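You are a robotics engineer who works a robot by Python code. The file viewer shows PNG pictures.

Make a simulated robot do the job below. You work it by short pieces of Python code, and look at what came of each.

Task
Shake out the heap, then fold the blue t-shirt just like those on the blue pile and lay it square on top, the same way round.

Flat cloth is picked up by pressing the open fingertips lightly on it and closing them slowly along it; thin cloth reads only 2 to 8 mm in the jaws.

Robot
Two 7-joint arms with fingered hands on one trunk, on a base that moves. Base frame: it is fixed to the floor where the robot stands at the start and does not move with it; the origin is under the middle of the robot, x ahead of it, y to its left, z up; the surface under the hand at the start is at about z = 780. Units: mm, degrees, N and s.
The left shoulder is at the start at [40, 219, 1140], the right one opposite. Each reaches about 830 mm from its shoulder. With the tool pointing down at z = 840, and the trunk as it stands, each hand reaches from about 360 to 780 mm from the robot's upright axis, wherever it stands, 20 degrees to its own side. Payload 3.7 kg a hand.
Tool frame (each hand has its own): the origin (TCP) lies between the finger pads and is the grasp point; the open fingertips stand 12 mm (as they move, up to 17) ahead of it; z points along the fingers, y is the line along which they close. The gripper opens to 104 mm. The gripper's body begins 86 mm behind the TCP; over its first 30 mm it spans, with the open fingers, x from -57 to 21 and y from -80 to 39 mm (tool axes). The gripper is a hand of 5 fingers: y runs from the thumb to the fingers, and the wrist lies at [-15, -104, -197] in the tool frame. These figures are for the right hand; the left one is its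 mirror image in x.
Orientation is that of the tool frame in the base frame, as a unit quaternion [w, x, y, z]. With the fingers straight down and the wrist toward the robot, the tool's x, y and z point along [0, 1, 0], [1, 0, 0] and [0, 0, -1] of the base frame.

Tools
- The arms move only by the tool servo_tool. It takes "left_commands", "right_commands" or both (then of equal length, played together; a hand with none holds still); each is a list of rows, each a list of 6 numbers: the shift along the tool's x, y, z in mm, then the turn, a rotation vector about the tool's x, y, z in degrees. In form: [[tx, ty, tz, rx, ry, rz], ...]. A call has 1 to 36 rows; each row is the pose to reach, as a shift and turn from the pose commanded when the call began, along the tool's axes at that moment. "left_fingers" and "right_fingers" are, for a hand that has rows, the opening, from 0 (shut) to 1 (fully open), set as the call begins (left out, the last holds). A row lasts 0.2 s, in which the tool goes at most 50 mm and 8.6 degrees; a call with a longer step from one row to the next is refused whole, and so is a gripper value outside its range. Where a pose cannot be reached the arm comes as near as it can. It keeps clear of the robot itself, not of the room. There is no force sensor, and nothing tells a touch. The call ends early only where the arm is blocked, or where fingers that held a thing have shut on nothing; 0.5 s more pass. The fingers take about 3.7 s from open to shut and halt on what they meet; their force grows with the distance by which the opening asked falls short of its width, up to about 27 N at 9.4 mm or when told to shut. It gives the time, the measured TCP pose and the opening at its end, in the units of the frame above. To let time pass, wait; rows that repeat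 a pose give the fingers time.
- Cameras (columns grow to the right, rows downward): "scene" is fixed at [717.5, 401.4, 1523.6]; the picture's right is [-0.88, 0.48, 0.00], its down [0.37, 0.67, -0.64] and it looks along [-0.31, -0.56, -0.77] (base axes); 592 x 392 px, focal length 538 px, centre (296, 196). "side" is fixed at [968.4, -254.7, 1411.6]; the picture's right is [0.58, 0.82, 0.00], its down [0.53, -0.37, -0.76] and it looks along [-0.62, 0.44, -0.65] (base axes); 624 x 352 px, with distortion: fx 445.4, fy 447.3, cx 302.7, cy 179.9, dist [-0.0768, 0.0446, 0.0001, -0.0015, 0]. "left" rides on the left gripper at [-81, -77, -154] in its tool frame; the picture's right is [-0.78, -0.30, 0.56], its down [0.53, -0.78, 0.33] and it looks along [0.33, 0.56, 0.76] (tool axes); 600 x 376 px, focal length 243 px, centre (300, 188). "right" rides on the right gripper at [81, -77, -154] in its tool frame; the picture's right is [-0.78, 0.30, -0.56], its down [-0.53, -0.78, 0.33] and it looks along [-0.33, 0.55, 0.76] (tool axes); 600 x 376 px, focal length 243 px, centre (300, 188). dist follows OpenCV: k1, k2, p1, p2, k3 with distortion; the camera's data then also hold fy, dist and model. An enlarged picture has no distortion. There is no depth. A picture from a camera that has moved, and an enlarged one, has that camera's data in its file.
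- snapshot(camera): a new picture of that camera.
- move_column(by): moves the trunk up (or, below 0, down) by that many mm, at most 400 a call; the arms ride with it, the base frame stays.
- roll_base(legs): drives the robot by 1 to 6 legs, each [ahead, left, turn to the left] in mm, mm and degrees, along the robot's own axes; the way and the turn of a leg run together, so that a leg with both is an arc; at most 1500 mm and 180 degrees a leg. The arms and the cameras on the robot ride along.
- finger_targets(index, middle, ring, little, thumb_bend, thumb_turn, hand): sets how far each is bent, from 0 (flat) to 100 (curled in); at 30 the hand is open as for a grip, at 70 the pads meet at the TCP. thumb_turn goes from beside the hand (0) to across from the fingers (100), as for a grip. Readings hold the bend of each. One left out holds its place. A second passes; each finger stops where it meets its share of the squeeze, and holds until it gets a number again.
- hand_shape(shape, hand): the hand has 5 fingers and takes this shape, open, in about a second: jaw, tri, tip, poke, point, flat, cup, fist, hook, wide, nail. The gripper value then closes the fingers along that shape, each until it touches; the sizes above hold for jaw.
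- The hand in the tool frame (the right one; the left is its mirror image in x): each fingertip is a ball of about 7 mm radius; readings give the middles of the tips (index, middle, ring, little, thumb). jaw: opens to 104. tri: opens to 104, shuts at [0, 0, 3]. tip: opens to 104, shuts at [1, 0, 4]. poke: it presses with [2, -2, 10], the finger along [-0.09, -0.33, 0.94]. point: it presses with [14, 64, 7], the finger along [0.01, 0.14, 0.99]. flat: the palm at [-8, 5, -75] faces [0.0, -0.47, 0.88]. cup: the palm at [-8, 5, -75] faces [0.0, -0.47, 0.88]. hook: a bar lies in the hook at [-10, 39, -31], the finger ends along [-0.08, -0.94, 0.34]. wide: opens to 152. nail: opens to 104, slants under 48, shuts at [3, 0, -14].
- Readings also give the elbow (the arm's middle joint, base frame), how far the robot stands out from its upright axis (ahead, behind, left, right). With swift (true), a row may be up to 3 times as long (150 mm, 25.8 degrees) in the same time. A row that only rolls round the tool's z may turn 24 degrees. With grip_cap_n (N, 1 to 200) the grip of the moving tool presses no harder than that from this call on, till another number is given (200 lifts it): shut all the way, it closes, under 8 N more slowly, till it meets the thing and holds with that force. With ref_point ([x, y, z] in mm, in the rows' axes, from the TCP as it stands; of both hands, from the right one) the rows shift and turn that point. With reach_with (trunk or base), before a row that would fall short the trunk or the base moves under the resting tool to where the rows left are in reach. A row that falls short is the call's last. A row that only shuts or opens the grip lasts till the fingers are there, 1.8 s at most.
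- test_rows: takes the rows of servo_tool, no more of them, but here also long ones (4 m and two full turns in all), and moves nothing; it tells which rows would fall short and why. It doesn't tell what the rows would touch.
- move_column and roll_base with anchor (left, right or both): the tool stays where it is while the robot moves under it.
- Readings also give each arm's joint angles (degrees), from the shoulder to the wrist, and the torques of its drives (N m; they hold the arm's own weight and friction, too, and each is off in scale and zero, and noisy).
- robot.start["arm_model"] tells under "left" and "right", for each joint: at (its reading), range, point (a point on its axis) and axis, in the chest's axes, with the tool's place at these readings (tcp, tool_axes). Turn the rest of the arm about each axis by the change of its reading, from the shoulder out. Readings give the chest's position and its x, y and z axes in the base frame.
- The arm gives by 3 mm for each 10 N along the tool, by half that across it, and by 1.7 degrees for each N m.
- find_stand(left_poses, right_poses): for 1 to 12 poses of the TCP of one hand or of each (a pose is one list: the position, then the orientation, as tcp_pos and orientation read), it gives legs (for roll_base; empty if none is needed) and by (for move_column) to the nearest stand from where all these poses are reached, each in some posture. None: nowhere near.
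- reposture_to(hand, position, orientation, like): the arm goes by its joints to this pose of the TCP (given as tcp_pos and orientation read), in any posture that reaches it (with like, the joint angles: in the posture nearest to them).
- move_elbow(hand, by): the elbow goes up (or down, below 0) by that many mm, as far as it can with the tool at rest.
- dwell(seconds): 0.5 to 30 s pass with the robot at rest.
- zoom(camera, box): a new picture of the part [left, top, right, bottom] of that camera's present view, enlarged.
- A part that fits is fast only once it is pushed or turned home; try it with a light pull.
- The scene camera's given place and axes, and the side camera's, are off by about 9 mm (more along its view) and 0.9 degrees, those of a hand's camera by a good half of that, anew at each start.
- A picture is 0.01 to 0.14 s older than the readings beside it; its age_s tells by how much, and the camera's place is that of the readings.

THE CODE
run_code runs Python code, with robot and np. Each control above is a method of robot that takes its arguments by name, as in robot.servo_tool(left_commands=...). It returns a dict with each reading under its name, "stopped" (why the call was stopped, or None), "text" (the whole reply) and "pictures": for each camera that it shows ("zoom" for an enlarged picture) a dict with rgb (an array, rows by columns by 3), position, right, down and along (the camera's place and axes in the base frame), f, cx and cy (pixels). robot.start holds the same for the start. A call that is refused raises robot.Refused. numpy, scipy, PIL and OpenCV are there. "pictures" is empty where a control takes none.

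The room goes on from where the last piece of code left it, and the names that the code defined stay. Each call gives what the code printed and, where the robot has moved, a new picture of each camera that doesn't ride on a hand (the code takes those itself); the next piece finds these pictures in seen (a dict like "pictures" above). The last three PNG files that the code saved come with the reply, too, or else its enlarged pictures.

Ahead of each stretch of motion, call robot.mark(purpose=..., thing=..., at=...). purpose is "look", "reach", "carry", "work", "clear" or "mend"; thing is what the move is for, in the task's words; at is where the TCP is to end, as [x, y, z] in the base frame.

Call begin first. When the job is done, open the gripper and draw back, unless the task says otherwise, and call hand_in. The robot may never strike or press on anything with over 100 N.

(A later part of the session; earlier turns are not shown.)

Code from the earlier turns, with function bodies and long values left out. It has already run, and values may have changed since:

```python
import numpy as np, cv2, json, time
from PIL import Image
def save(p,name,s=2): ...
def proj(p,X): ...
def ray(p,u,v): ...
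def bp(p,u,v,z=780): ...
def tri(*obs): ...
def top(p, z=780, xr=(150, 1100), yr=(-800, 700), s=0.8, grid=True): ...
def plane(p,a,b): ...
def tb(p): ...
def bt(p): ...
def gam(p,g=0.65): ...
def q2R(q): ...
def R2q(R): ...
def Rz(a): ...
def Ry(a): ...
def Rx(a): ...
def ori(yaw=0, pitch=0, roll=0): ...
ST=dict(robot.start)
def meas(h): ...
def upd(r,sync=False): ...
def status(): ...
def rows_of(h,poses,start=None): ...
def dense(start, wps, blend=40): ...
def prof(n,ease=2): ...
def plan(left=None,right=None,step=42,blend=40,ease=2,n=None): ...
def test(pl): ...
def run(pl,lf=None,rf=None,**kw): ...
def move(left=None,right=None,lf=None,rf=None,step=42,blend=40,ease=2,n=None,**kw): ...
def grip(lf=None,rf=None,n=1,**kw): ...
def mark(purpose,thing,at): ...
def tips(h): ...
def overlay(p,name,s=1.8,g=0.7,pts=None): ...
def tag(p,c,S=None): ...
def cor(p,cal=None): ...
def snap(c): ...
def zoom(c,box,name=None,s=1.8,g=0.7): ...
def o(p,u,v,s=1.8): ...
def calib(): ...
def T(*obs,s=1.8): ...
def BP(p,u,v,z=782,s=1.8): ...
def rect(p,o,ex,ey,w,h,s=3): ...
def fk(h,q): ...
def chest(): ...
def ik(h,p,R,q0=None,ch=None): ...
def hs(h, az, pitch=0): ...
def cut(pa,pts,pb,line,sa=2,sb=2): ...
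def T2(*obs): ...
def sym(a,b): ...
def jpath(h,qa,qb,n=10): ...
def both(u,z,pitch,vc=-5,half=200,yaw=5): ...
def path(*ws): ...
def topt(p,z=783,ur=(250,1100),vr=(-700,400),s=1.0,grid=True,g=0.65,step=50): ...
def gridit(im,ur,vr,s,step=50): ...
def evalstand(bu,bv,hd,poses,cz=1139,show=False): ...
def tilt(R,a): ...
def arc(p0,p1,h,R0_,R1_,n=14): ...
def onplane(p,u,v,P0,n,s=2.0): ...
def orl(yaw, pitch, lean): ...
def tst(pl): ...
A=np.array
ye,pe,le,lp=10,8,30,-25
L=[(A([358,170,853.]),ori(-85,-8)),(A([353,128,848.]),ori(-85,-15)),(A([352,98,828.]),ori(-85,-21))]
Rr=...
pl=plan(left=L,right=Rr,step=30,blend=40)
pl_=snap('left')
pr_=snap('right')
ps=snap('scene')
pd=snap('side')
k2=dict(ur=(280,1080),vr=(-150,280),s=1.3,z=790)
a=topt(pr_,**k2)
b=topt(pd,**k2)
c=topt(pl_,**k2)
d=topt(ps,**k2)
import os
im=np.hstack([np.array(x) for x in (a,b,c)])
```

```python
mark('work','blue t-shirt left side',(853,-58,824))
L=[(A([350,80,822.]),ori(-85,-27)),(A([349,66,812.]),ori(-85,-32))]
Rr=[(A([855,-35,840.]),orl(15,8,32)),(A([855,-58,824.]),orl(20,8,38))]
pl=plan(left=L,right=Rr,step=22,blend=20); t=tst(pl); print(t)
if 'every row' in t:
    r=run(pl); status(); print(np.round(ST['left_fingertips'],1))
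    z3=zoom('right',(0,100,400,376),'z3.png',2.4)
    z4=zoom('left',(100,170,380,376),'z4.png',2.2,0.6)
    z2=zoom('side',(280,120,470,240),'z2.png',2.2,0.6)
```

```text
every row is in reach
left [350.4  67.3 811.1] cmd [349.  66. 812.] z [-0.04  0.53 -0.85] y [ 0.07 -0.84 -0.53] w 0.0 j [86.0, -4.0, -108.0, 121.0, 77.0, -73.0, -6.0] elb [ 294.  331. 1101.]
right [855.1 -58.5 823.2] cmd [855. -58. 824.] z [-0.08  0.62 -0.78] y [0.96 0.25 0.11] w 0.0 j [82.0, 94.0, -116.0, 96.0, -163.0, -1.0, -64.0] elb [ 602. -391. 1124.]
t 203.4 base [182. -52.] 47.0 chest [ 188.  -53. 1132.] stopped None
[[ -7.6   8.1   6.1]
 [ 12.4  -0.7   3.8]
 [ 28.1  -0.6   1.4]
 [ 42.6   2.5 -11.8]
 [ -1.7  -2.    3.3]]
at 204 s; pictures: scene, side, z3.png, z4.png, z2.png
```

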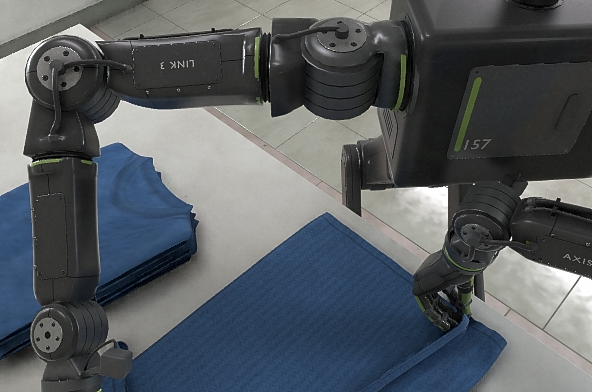

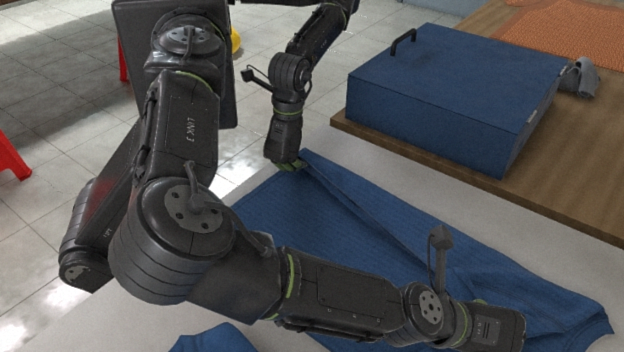

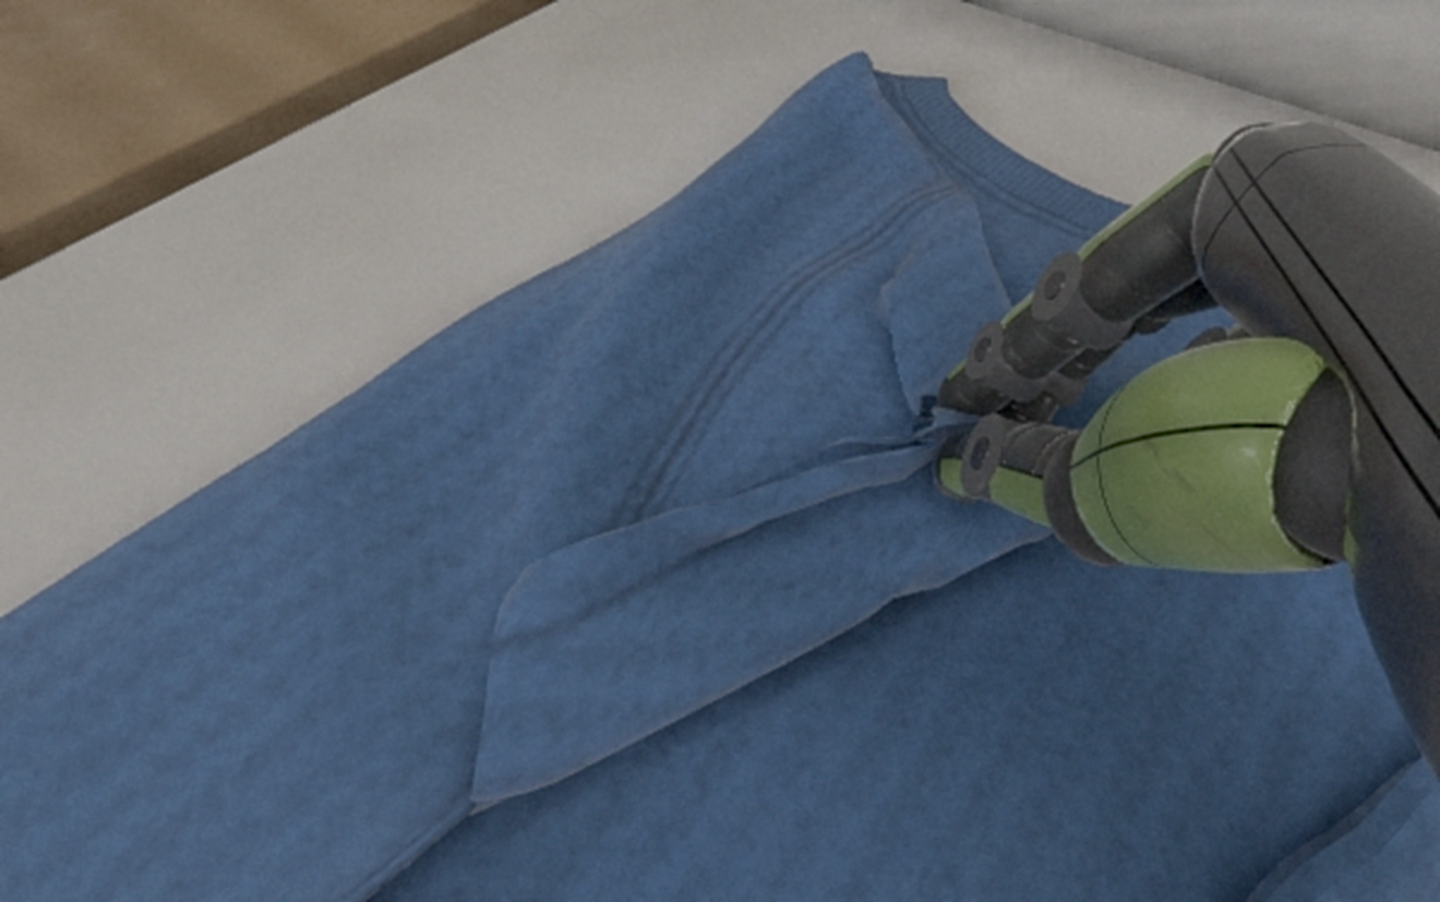

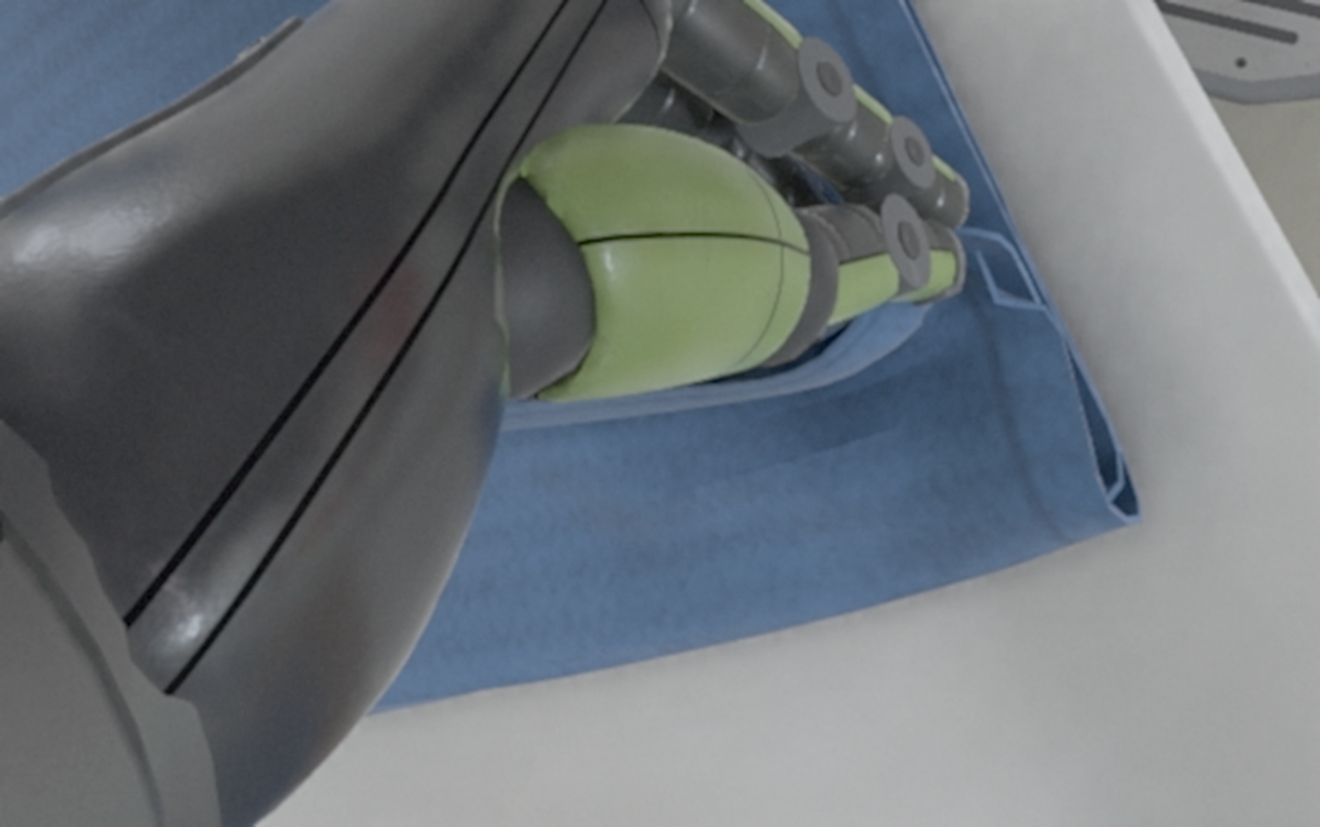

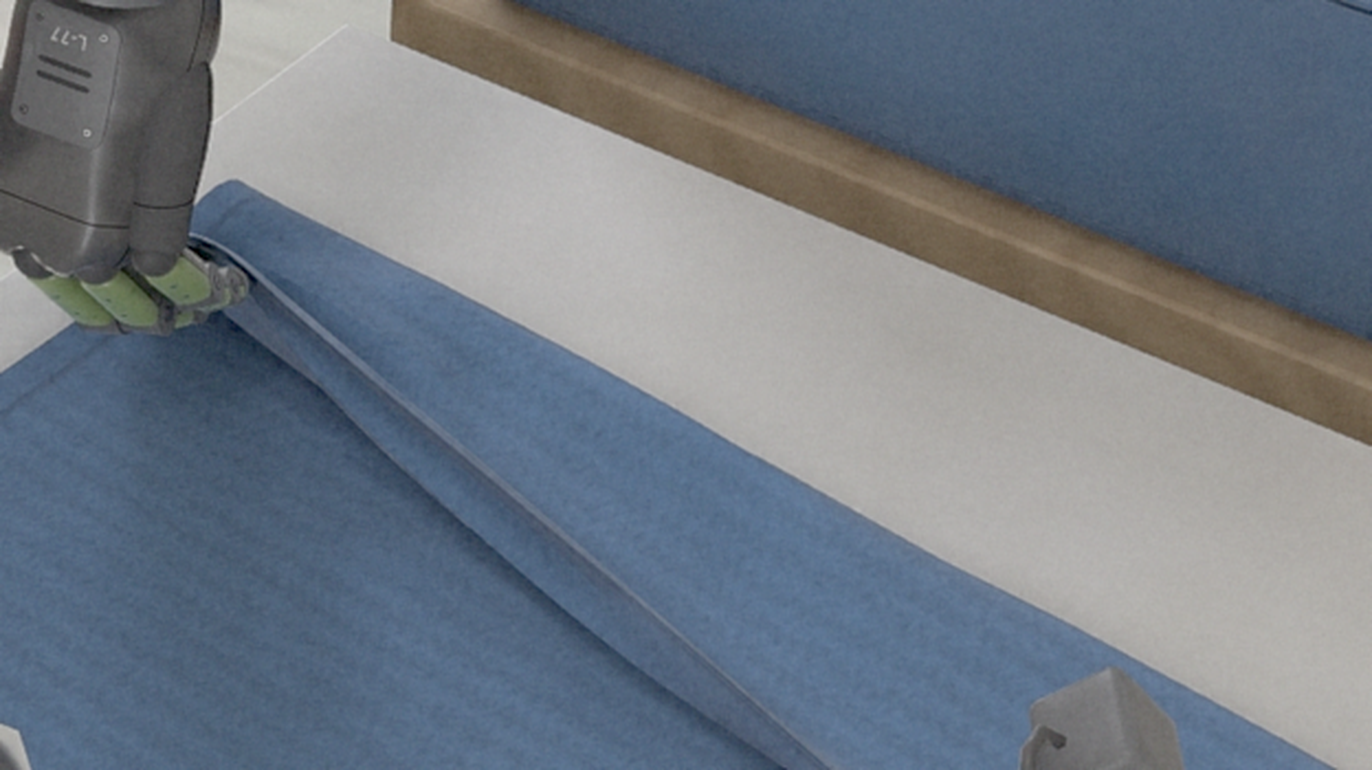

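```python
ps=snap('scene'); pd=snap('side'); pl_=snap('left'); pr_=snap('right')
k2=dict(ur=(280,1080),vr=(-200,230),s=1.3,z=790)
a=topt(pr_,**k2); b=topt(pd,**k2); c=topt(pl_,**k2); d=topt(ps,**k2)
Image.fromarray(np.hstack([np.array(x) for x in (a,b,d)])).save('t.png')
z1=zoom('side',(420,210,624,352),'z1.png',2.2,0.6)
z5=zoom('scene',(340,250,560,392),'z5.png',2.2,0.55)
```

```text
at 204 s; pictures: t.png, z1.png, z5.png
```

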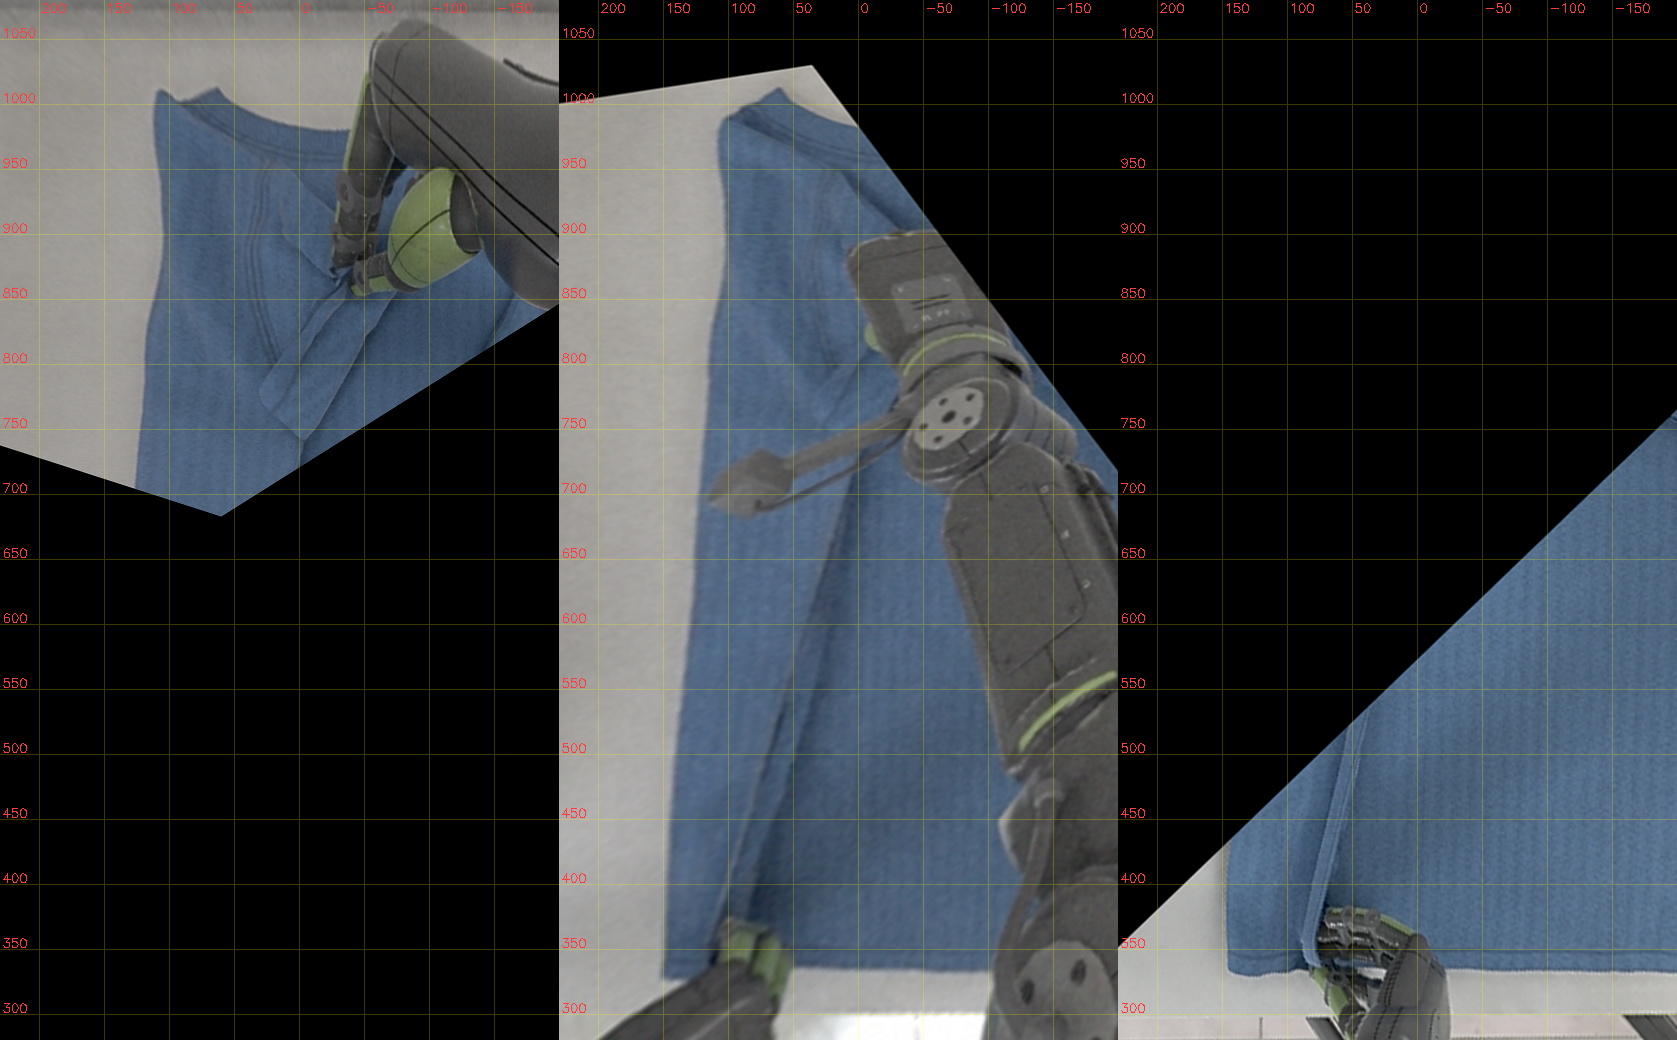

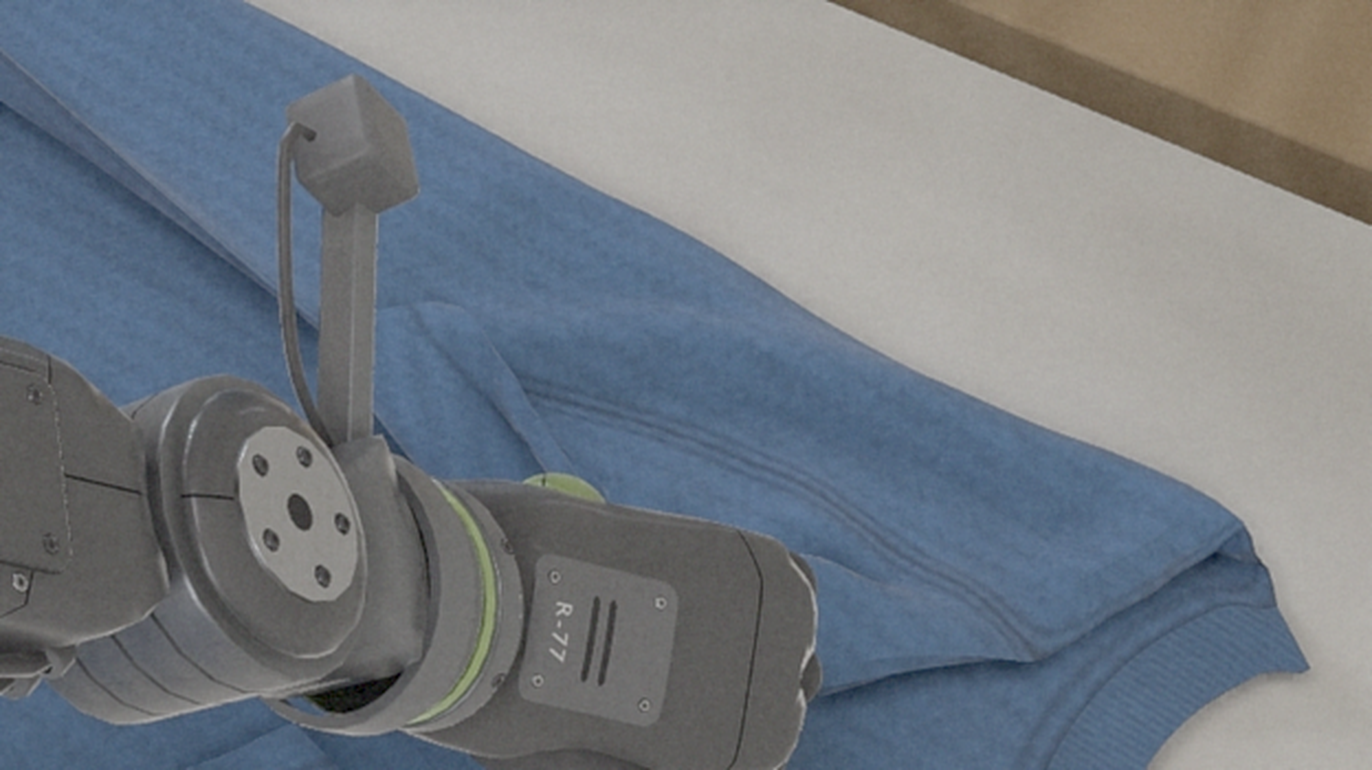

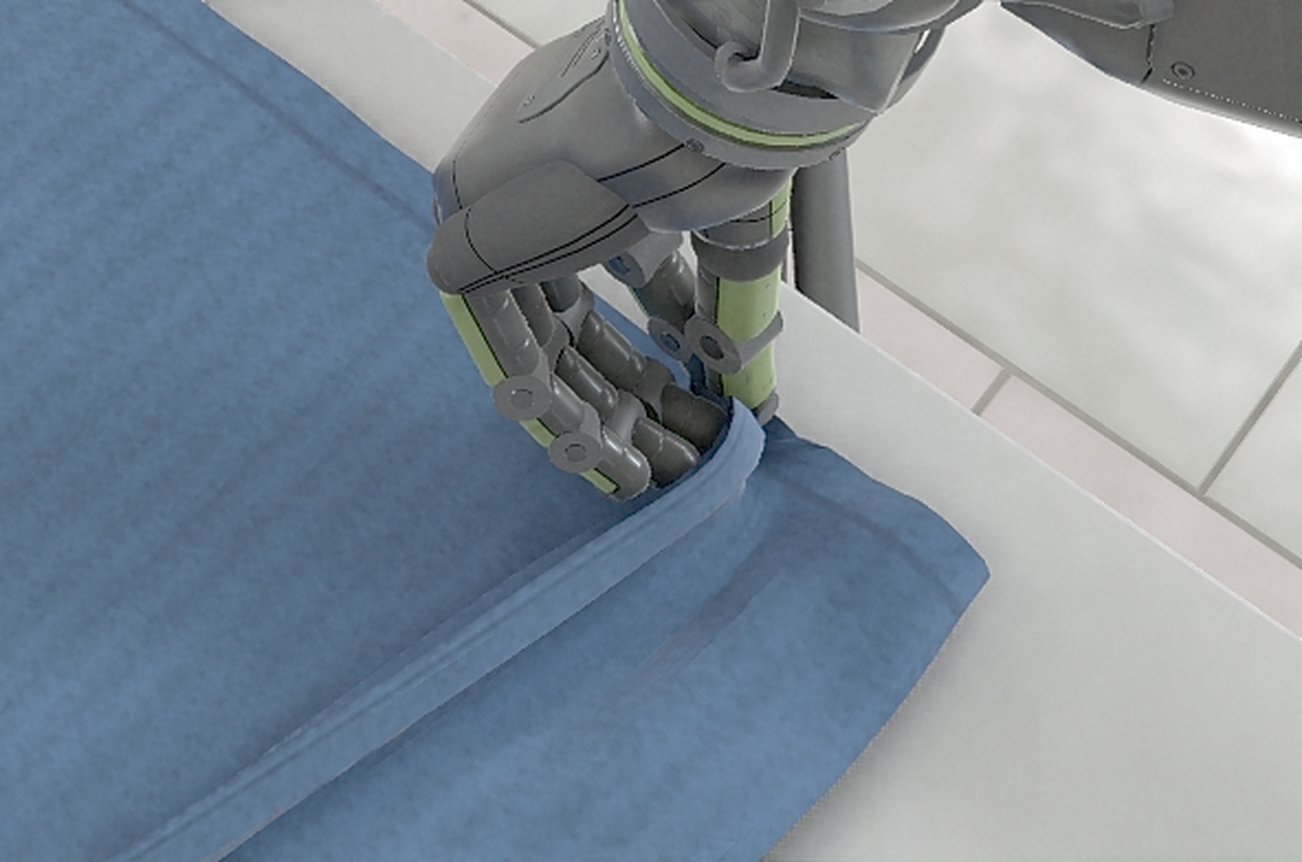

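```python
mark('mend','blue t-shirt left side',(862,228,895))
L=[(A([351,110,858.]),ori(-85,-20)),(A([355,170,874.]),ori(-85,-10)),(A([358,188,855.]),ori(-85,-8))]
Rr=[(A([857,20,895.]),orl(15,8,28)),(A([860,130,945.]),orl(18,10,18)),(A([862,215,935.]),orl(22,10,10)),(A([862,232,895.]),orl(24,10,8))]
pl=plan(left=L,right=Rr,step=34,blend=40); t=tst(pl); print(t,len(pl['left']))
if 'every row' in t:
    r=run(pl); status(); print(np.round(ST['left_fingertips'],1))
    z3=zoom('right',(0,100,400,376),'z3.png',2.4)
    z1=zoom('side',(280,100,624,352),'z1.png',2.4)
```

```text
every row is in reach 13
left [359.3 190.3 854.5] cmd [358. 188. 855.] z [-0.02  0.14 -0.99] y [ 0.09 -0.99 -0.14] w 0.0 j [79.0, 33.0, -91.0, 118.0, 101.0, -69.0, -51.0] elb [ 125.  431. 1079.]
right [861.6 231.8 895.4] cmd [862. 232. 895.] z [ 0.11  0.2  -0.97] y [0.91 0.37 0.18] w 0.0 j [66.0, 43.0, -64.0, 80.0, -146.0, 65.0, -114.0] elb [ 676. -145. 1043.]
t 207.5 base [182. -52.] 47.0 chest [ 187.  -50. 1132.] stopped None
[[ -7.6   8.1   6.1]
 [ 13.3   1.5   3.9]
 [ 28.1  -0.6   1.4]
 [ 42.6   2.5 -11.8]
 [ -2.3  -0.1   2.9]]
at 208 s; pictures: scene, side, z3.png, z1.png
```

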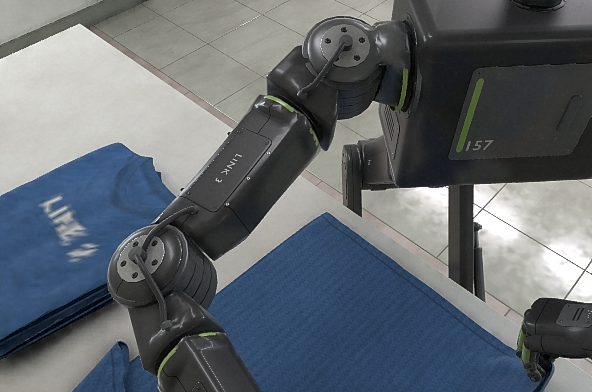

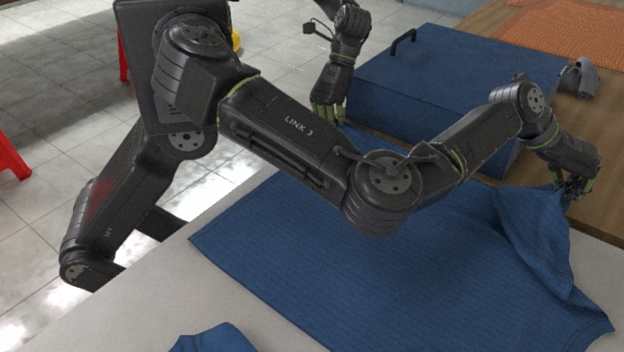

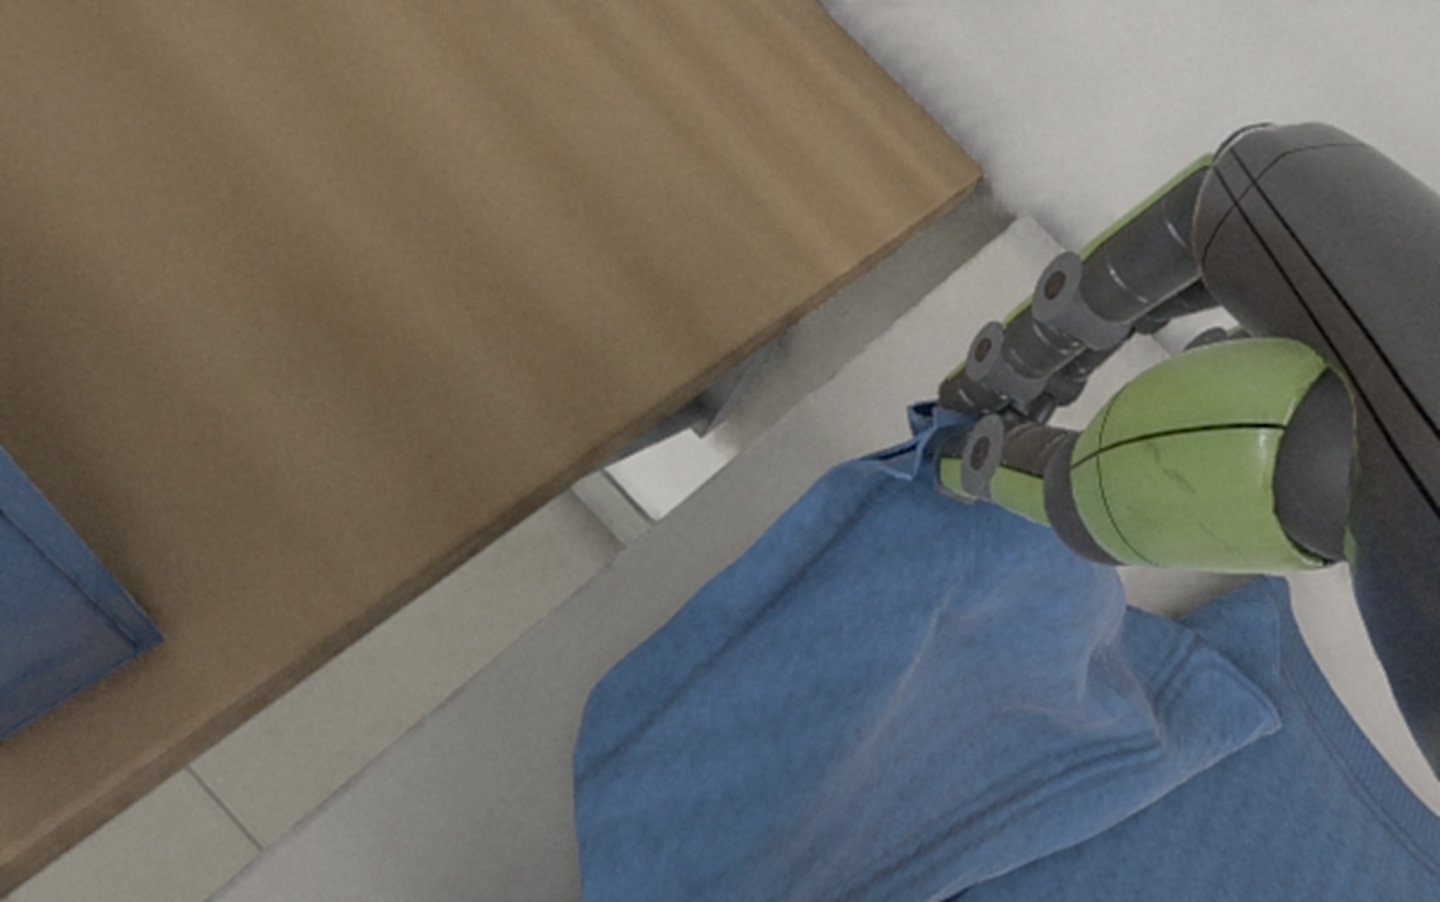

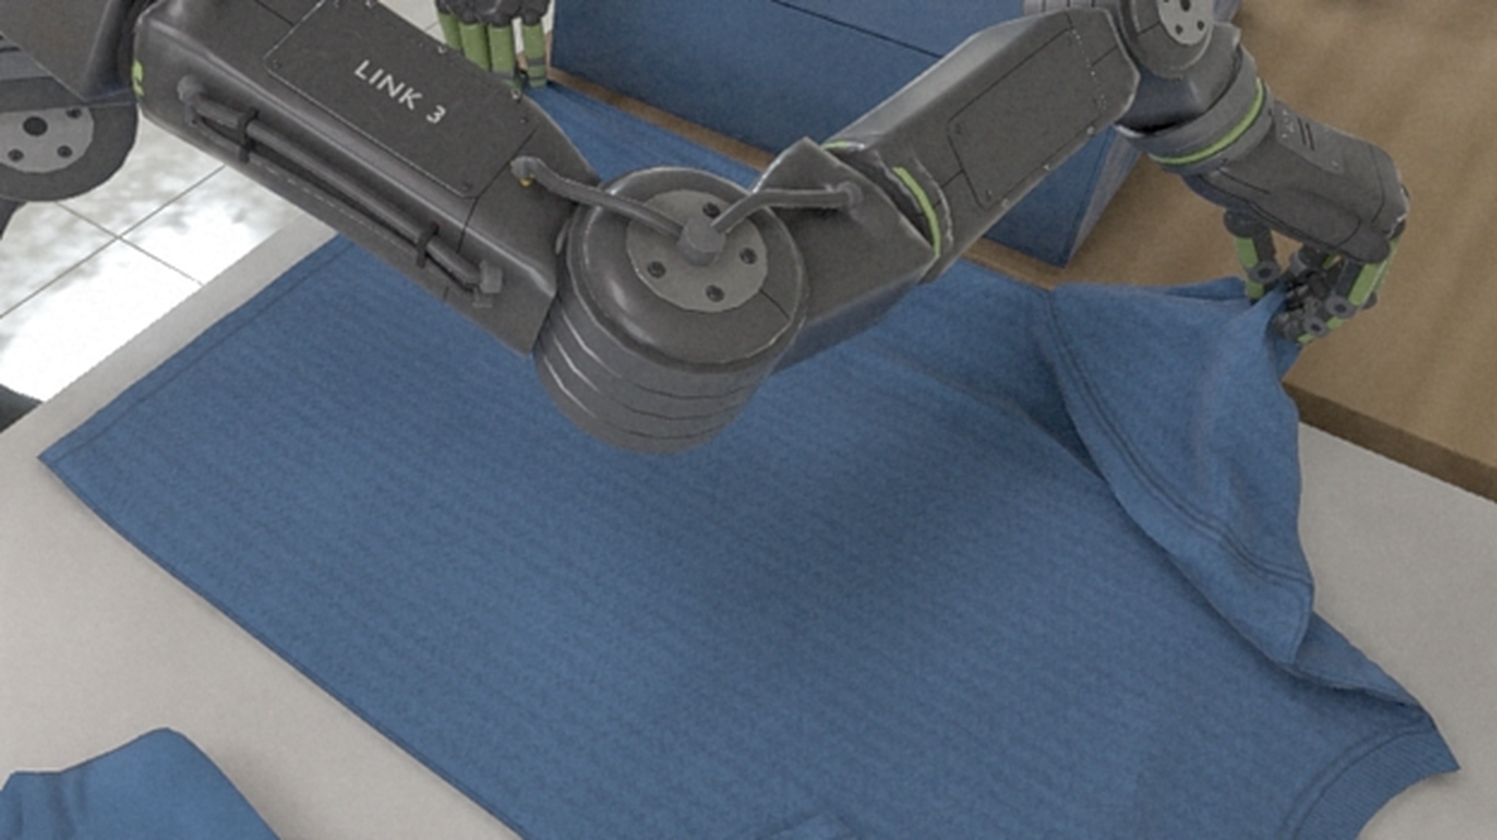

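```python
mark('mend','blue t-shirt left side',(868,308,852))
pl=plan(left=[(A([364,192,840.]),ori(-85,-8))],right=[(A([866,285,888.]),ori(30,16)),(A([866,310,850.]),ori(32,16))],step=25,blend=25)
t=tst(pl); print(t)
if 'every row' in t:
    r=run(pl); status(); print(np.round(ST['left_fingertips'],1))
    z4=zoom('left',(130,170,380,376),'z4.png',2.2,0.6)
    z1=zoom('side',(280,100,624,352),'z1.png',2.4)
```

```text
every row is in reach
left [365.4 193.4 839.1] cmd [364. 192. 840.] z [-0.02  0.14 -0.99] y [ 0.09 -0.99 -0.14] w 0.0 j [77.0, 32.0, -92.0, 116.0, 99.0, -68.0, -53.0] elb [ 127.  429. 1070.]
right [865.5 310.9 849.8] cmd [866. 310. 850.] z [ 0.23  0.15 -0.96] y [0.82 0.51 0.28] w 0.0 j [68.0, 28.0, -70.0, 61.0, -155.0, 54.0, -119.0] elb [ 654.  -66. 1030.]
t 209.6 base [182. -52.] 47.0 chest [ 187.  -50. 1132.] stopped None
[[ -7.6   8.1   6.1]
 [ 13.3   1.5   3.9]
 [ 28.1  -0.6   1.4]
 [ 42.6   2.5 -11.8]
 [ -2.3  -0.1   2.9]]
at 210 s; pictures: scene, side, z4.png, z1.png
```

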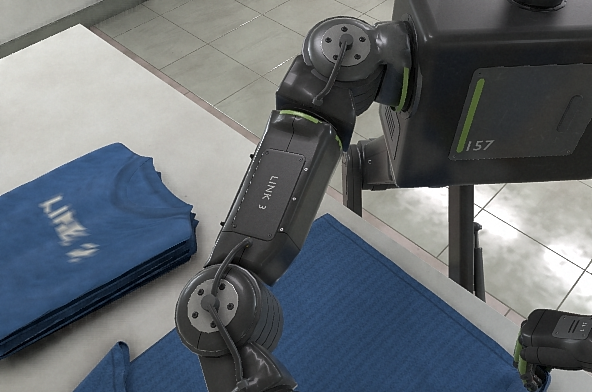

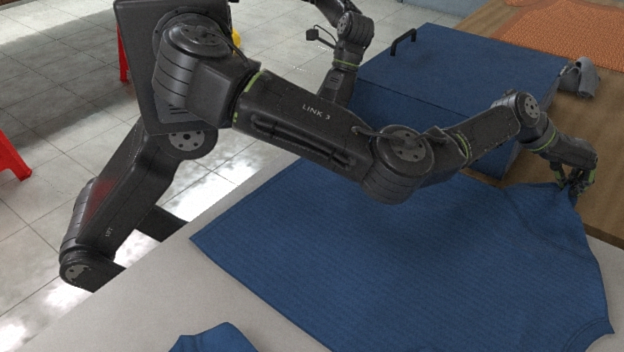

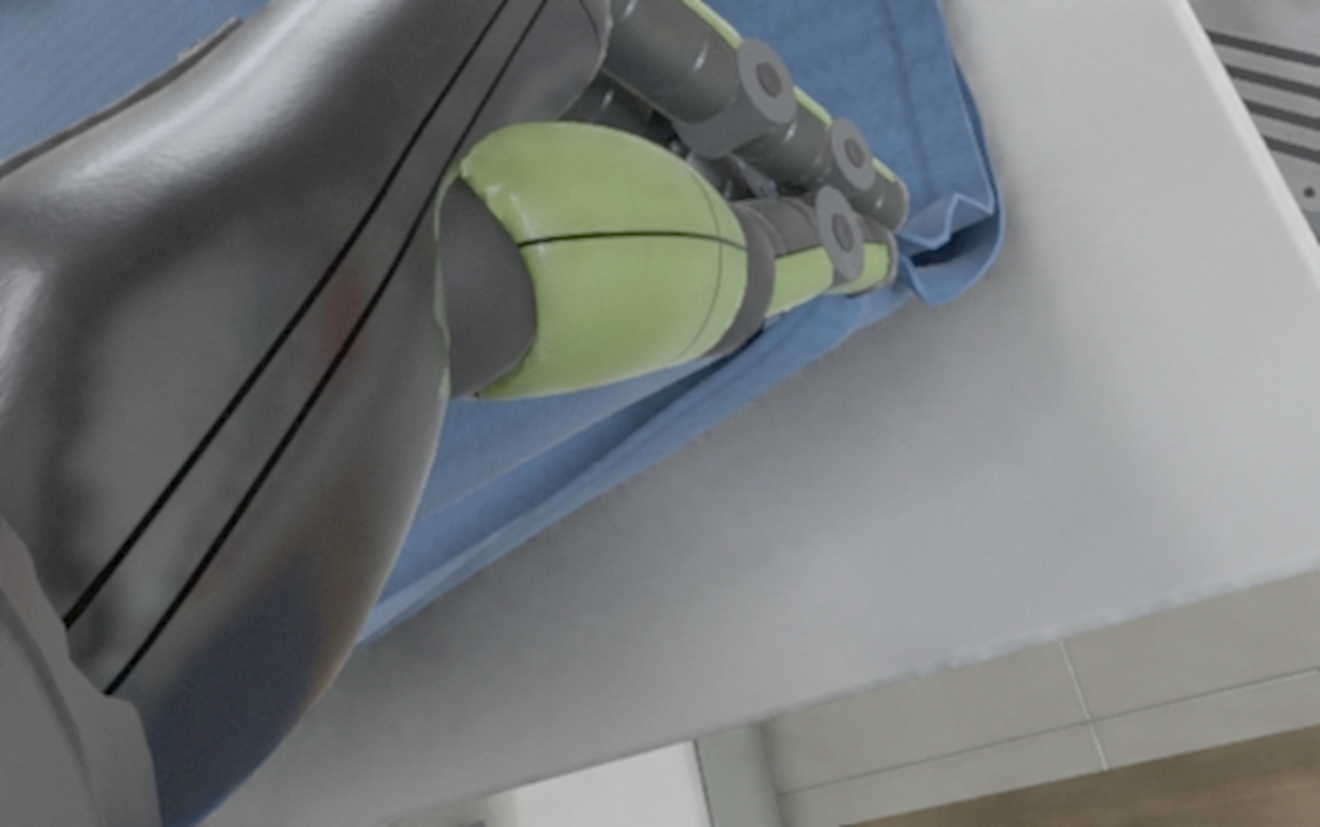

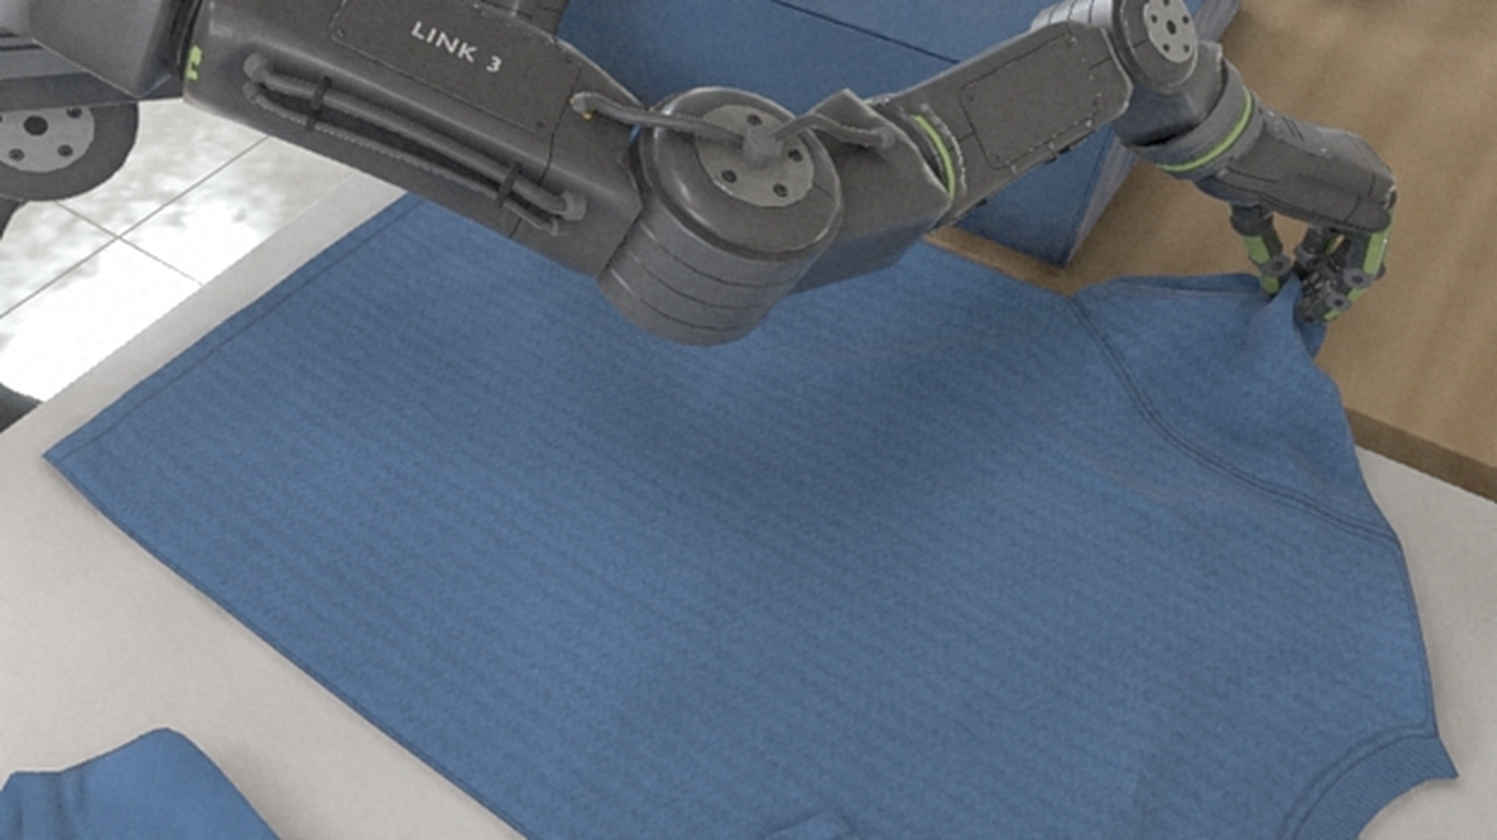

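```python
mark('work','blue t-shirt left side',(853,14,832))
L=[(A([357,172,851.]),ori(-85,-10)),(A([352,135,842.]),ori(-85,-18)),(A([350,108,818.]),ori(-85,-28))]
Rr=[(A([864,240,880.]),orl(28,12,5)),(A([860,140,888.]),orl(19,10,14)),(A([856,60,864.]),orl(12,8,25)),(A([853,14,832.]),orl(12,8,32))]
pl=plan(left=L,right=Rr,step=30,blend=40); t=tst(pl); print(t)
if 'every row' in t:
    r=run(pl); status(); print(np.round(ST['left_fingertips'],1))
    ps=snap('scene'); pd=snap('side'); pl_=snap('left'); pr_=snap('right')
    a=topt(pr_,**k2); b=topt(pd,**k2); d=topt(ps,**k2)
    Image.fromarray(np.hstack([np.array(x) for x in (a,b,d)])).save('t.png')
    z3=zoom('right',(0,100,400,376),'z3.png',2.4)
    z5=zoom('scene',(340,250,560,392),'z5.png',2.2,0.55)
```

```text
every row is in reach
left [351.3 109.4 817.4] cmd [350. 108. 818.] z [-0.04  0.46 -0.88] y [ 0.08 -0.88 -0.47] w 0.0 j [82.0, 9.0, -103.0, 124.0, 78.0, -74.0, -16.0] elb [ 242.  376. 1081.]
right [852.6  14.1 831.7] cmd [853.  14. 832.] z [ 0.03  0.55 -0.84] y [0.98 0.13 0.12] w 0.0 j [35.0, 84.0, -60.0, 104.0, -156.0, 28.0, -70.0] elb [ 626. -360. 1098.]
t 212.8 base [182. -52.] 47.0 chest [ 187.  -53. 1132.] stopped None
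[[ -7.6   8.1   6.1]
 [ 13.3   1.5   3.9]
 [ 28.1  -0.6   1.4]
 [ 42.6   2.5 -11.8]
 [ -2.4   0.7   3.4]]
at 213 s; pictures: scene, side, t.png, z3.png, z5.png
```

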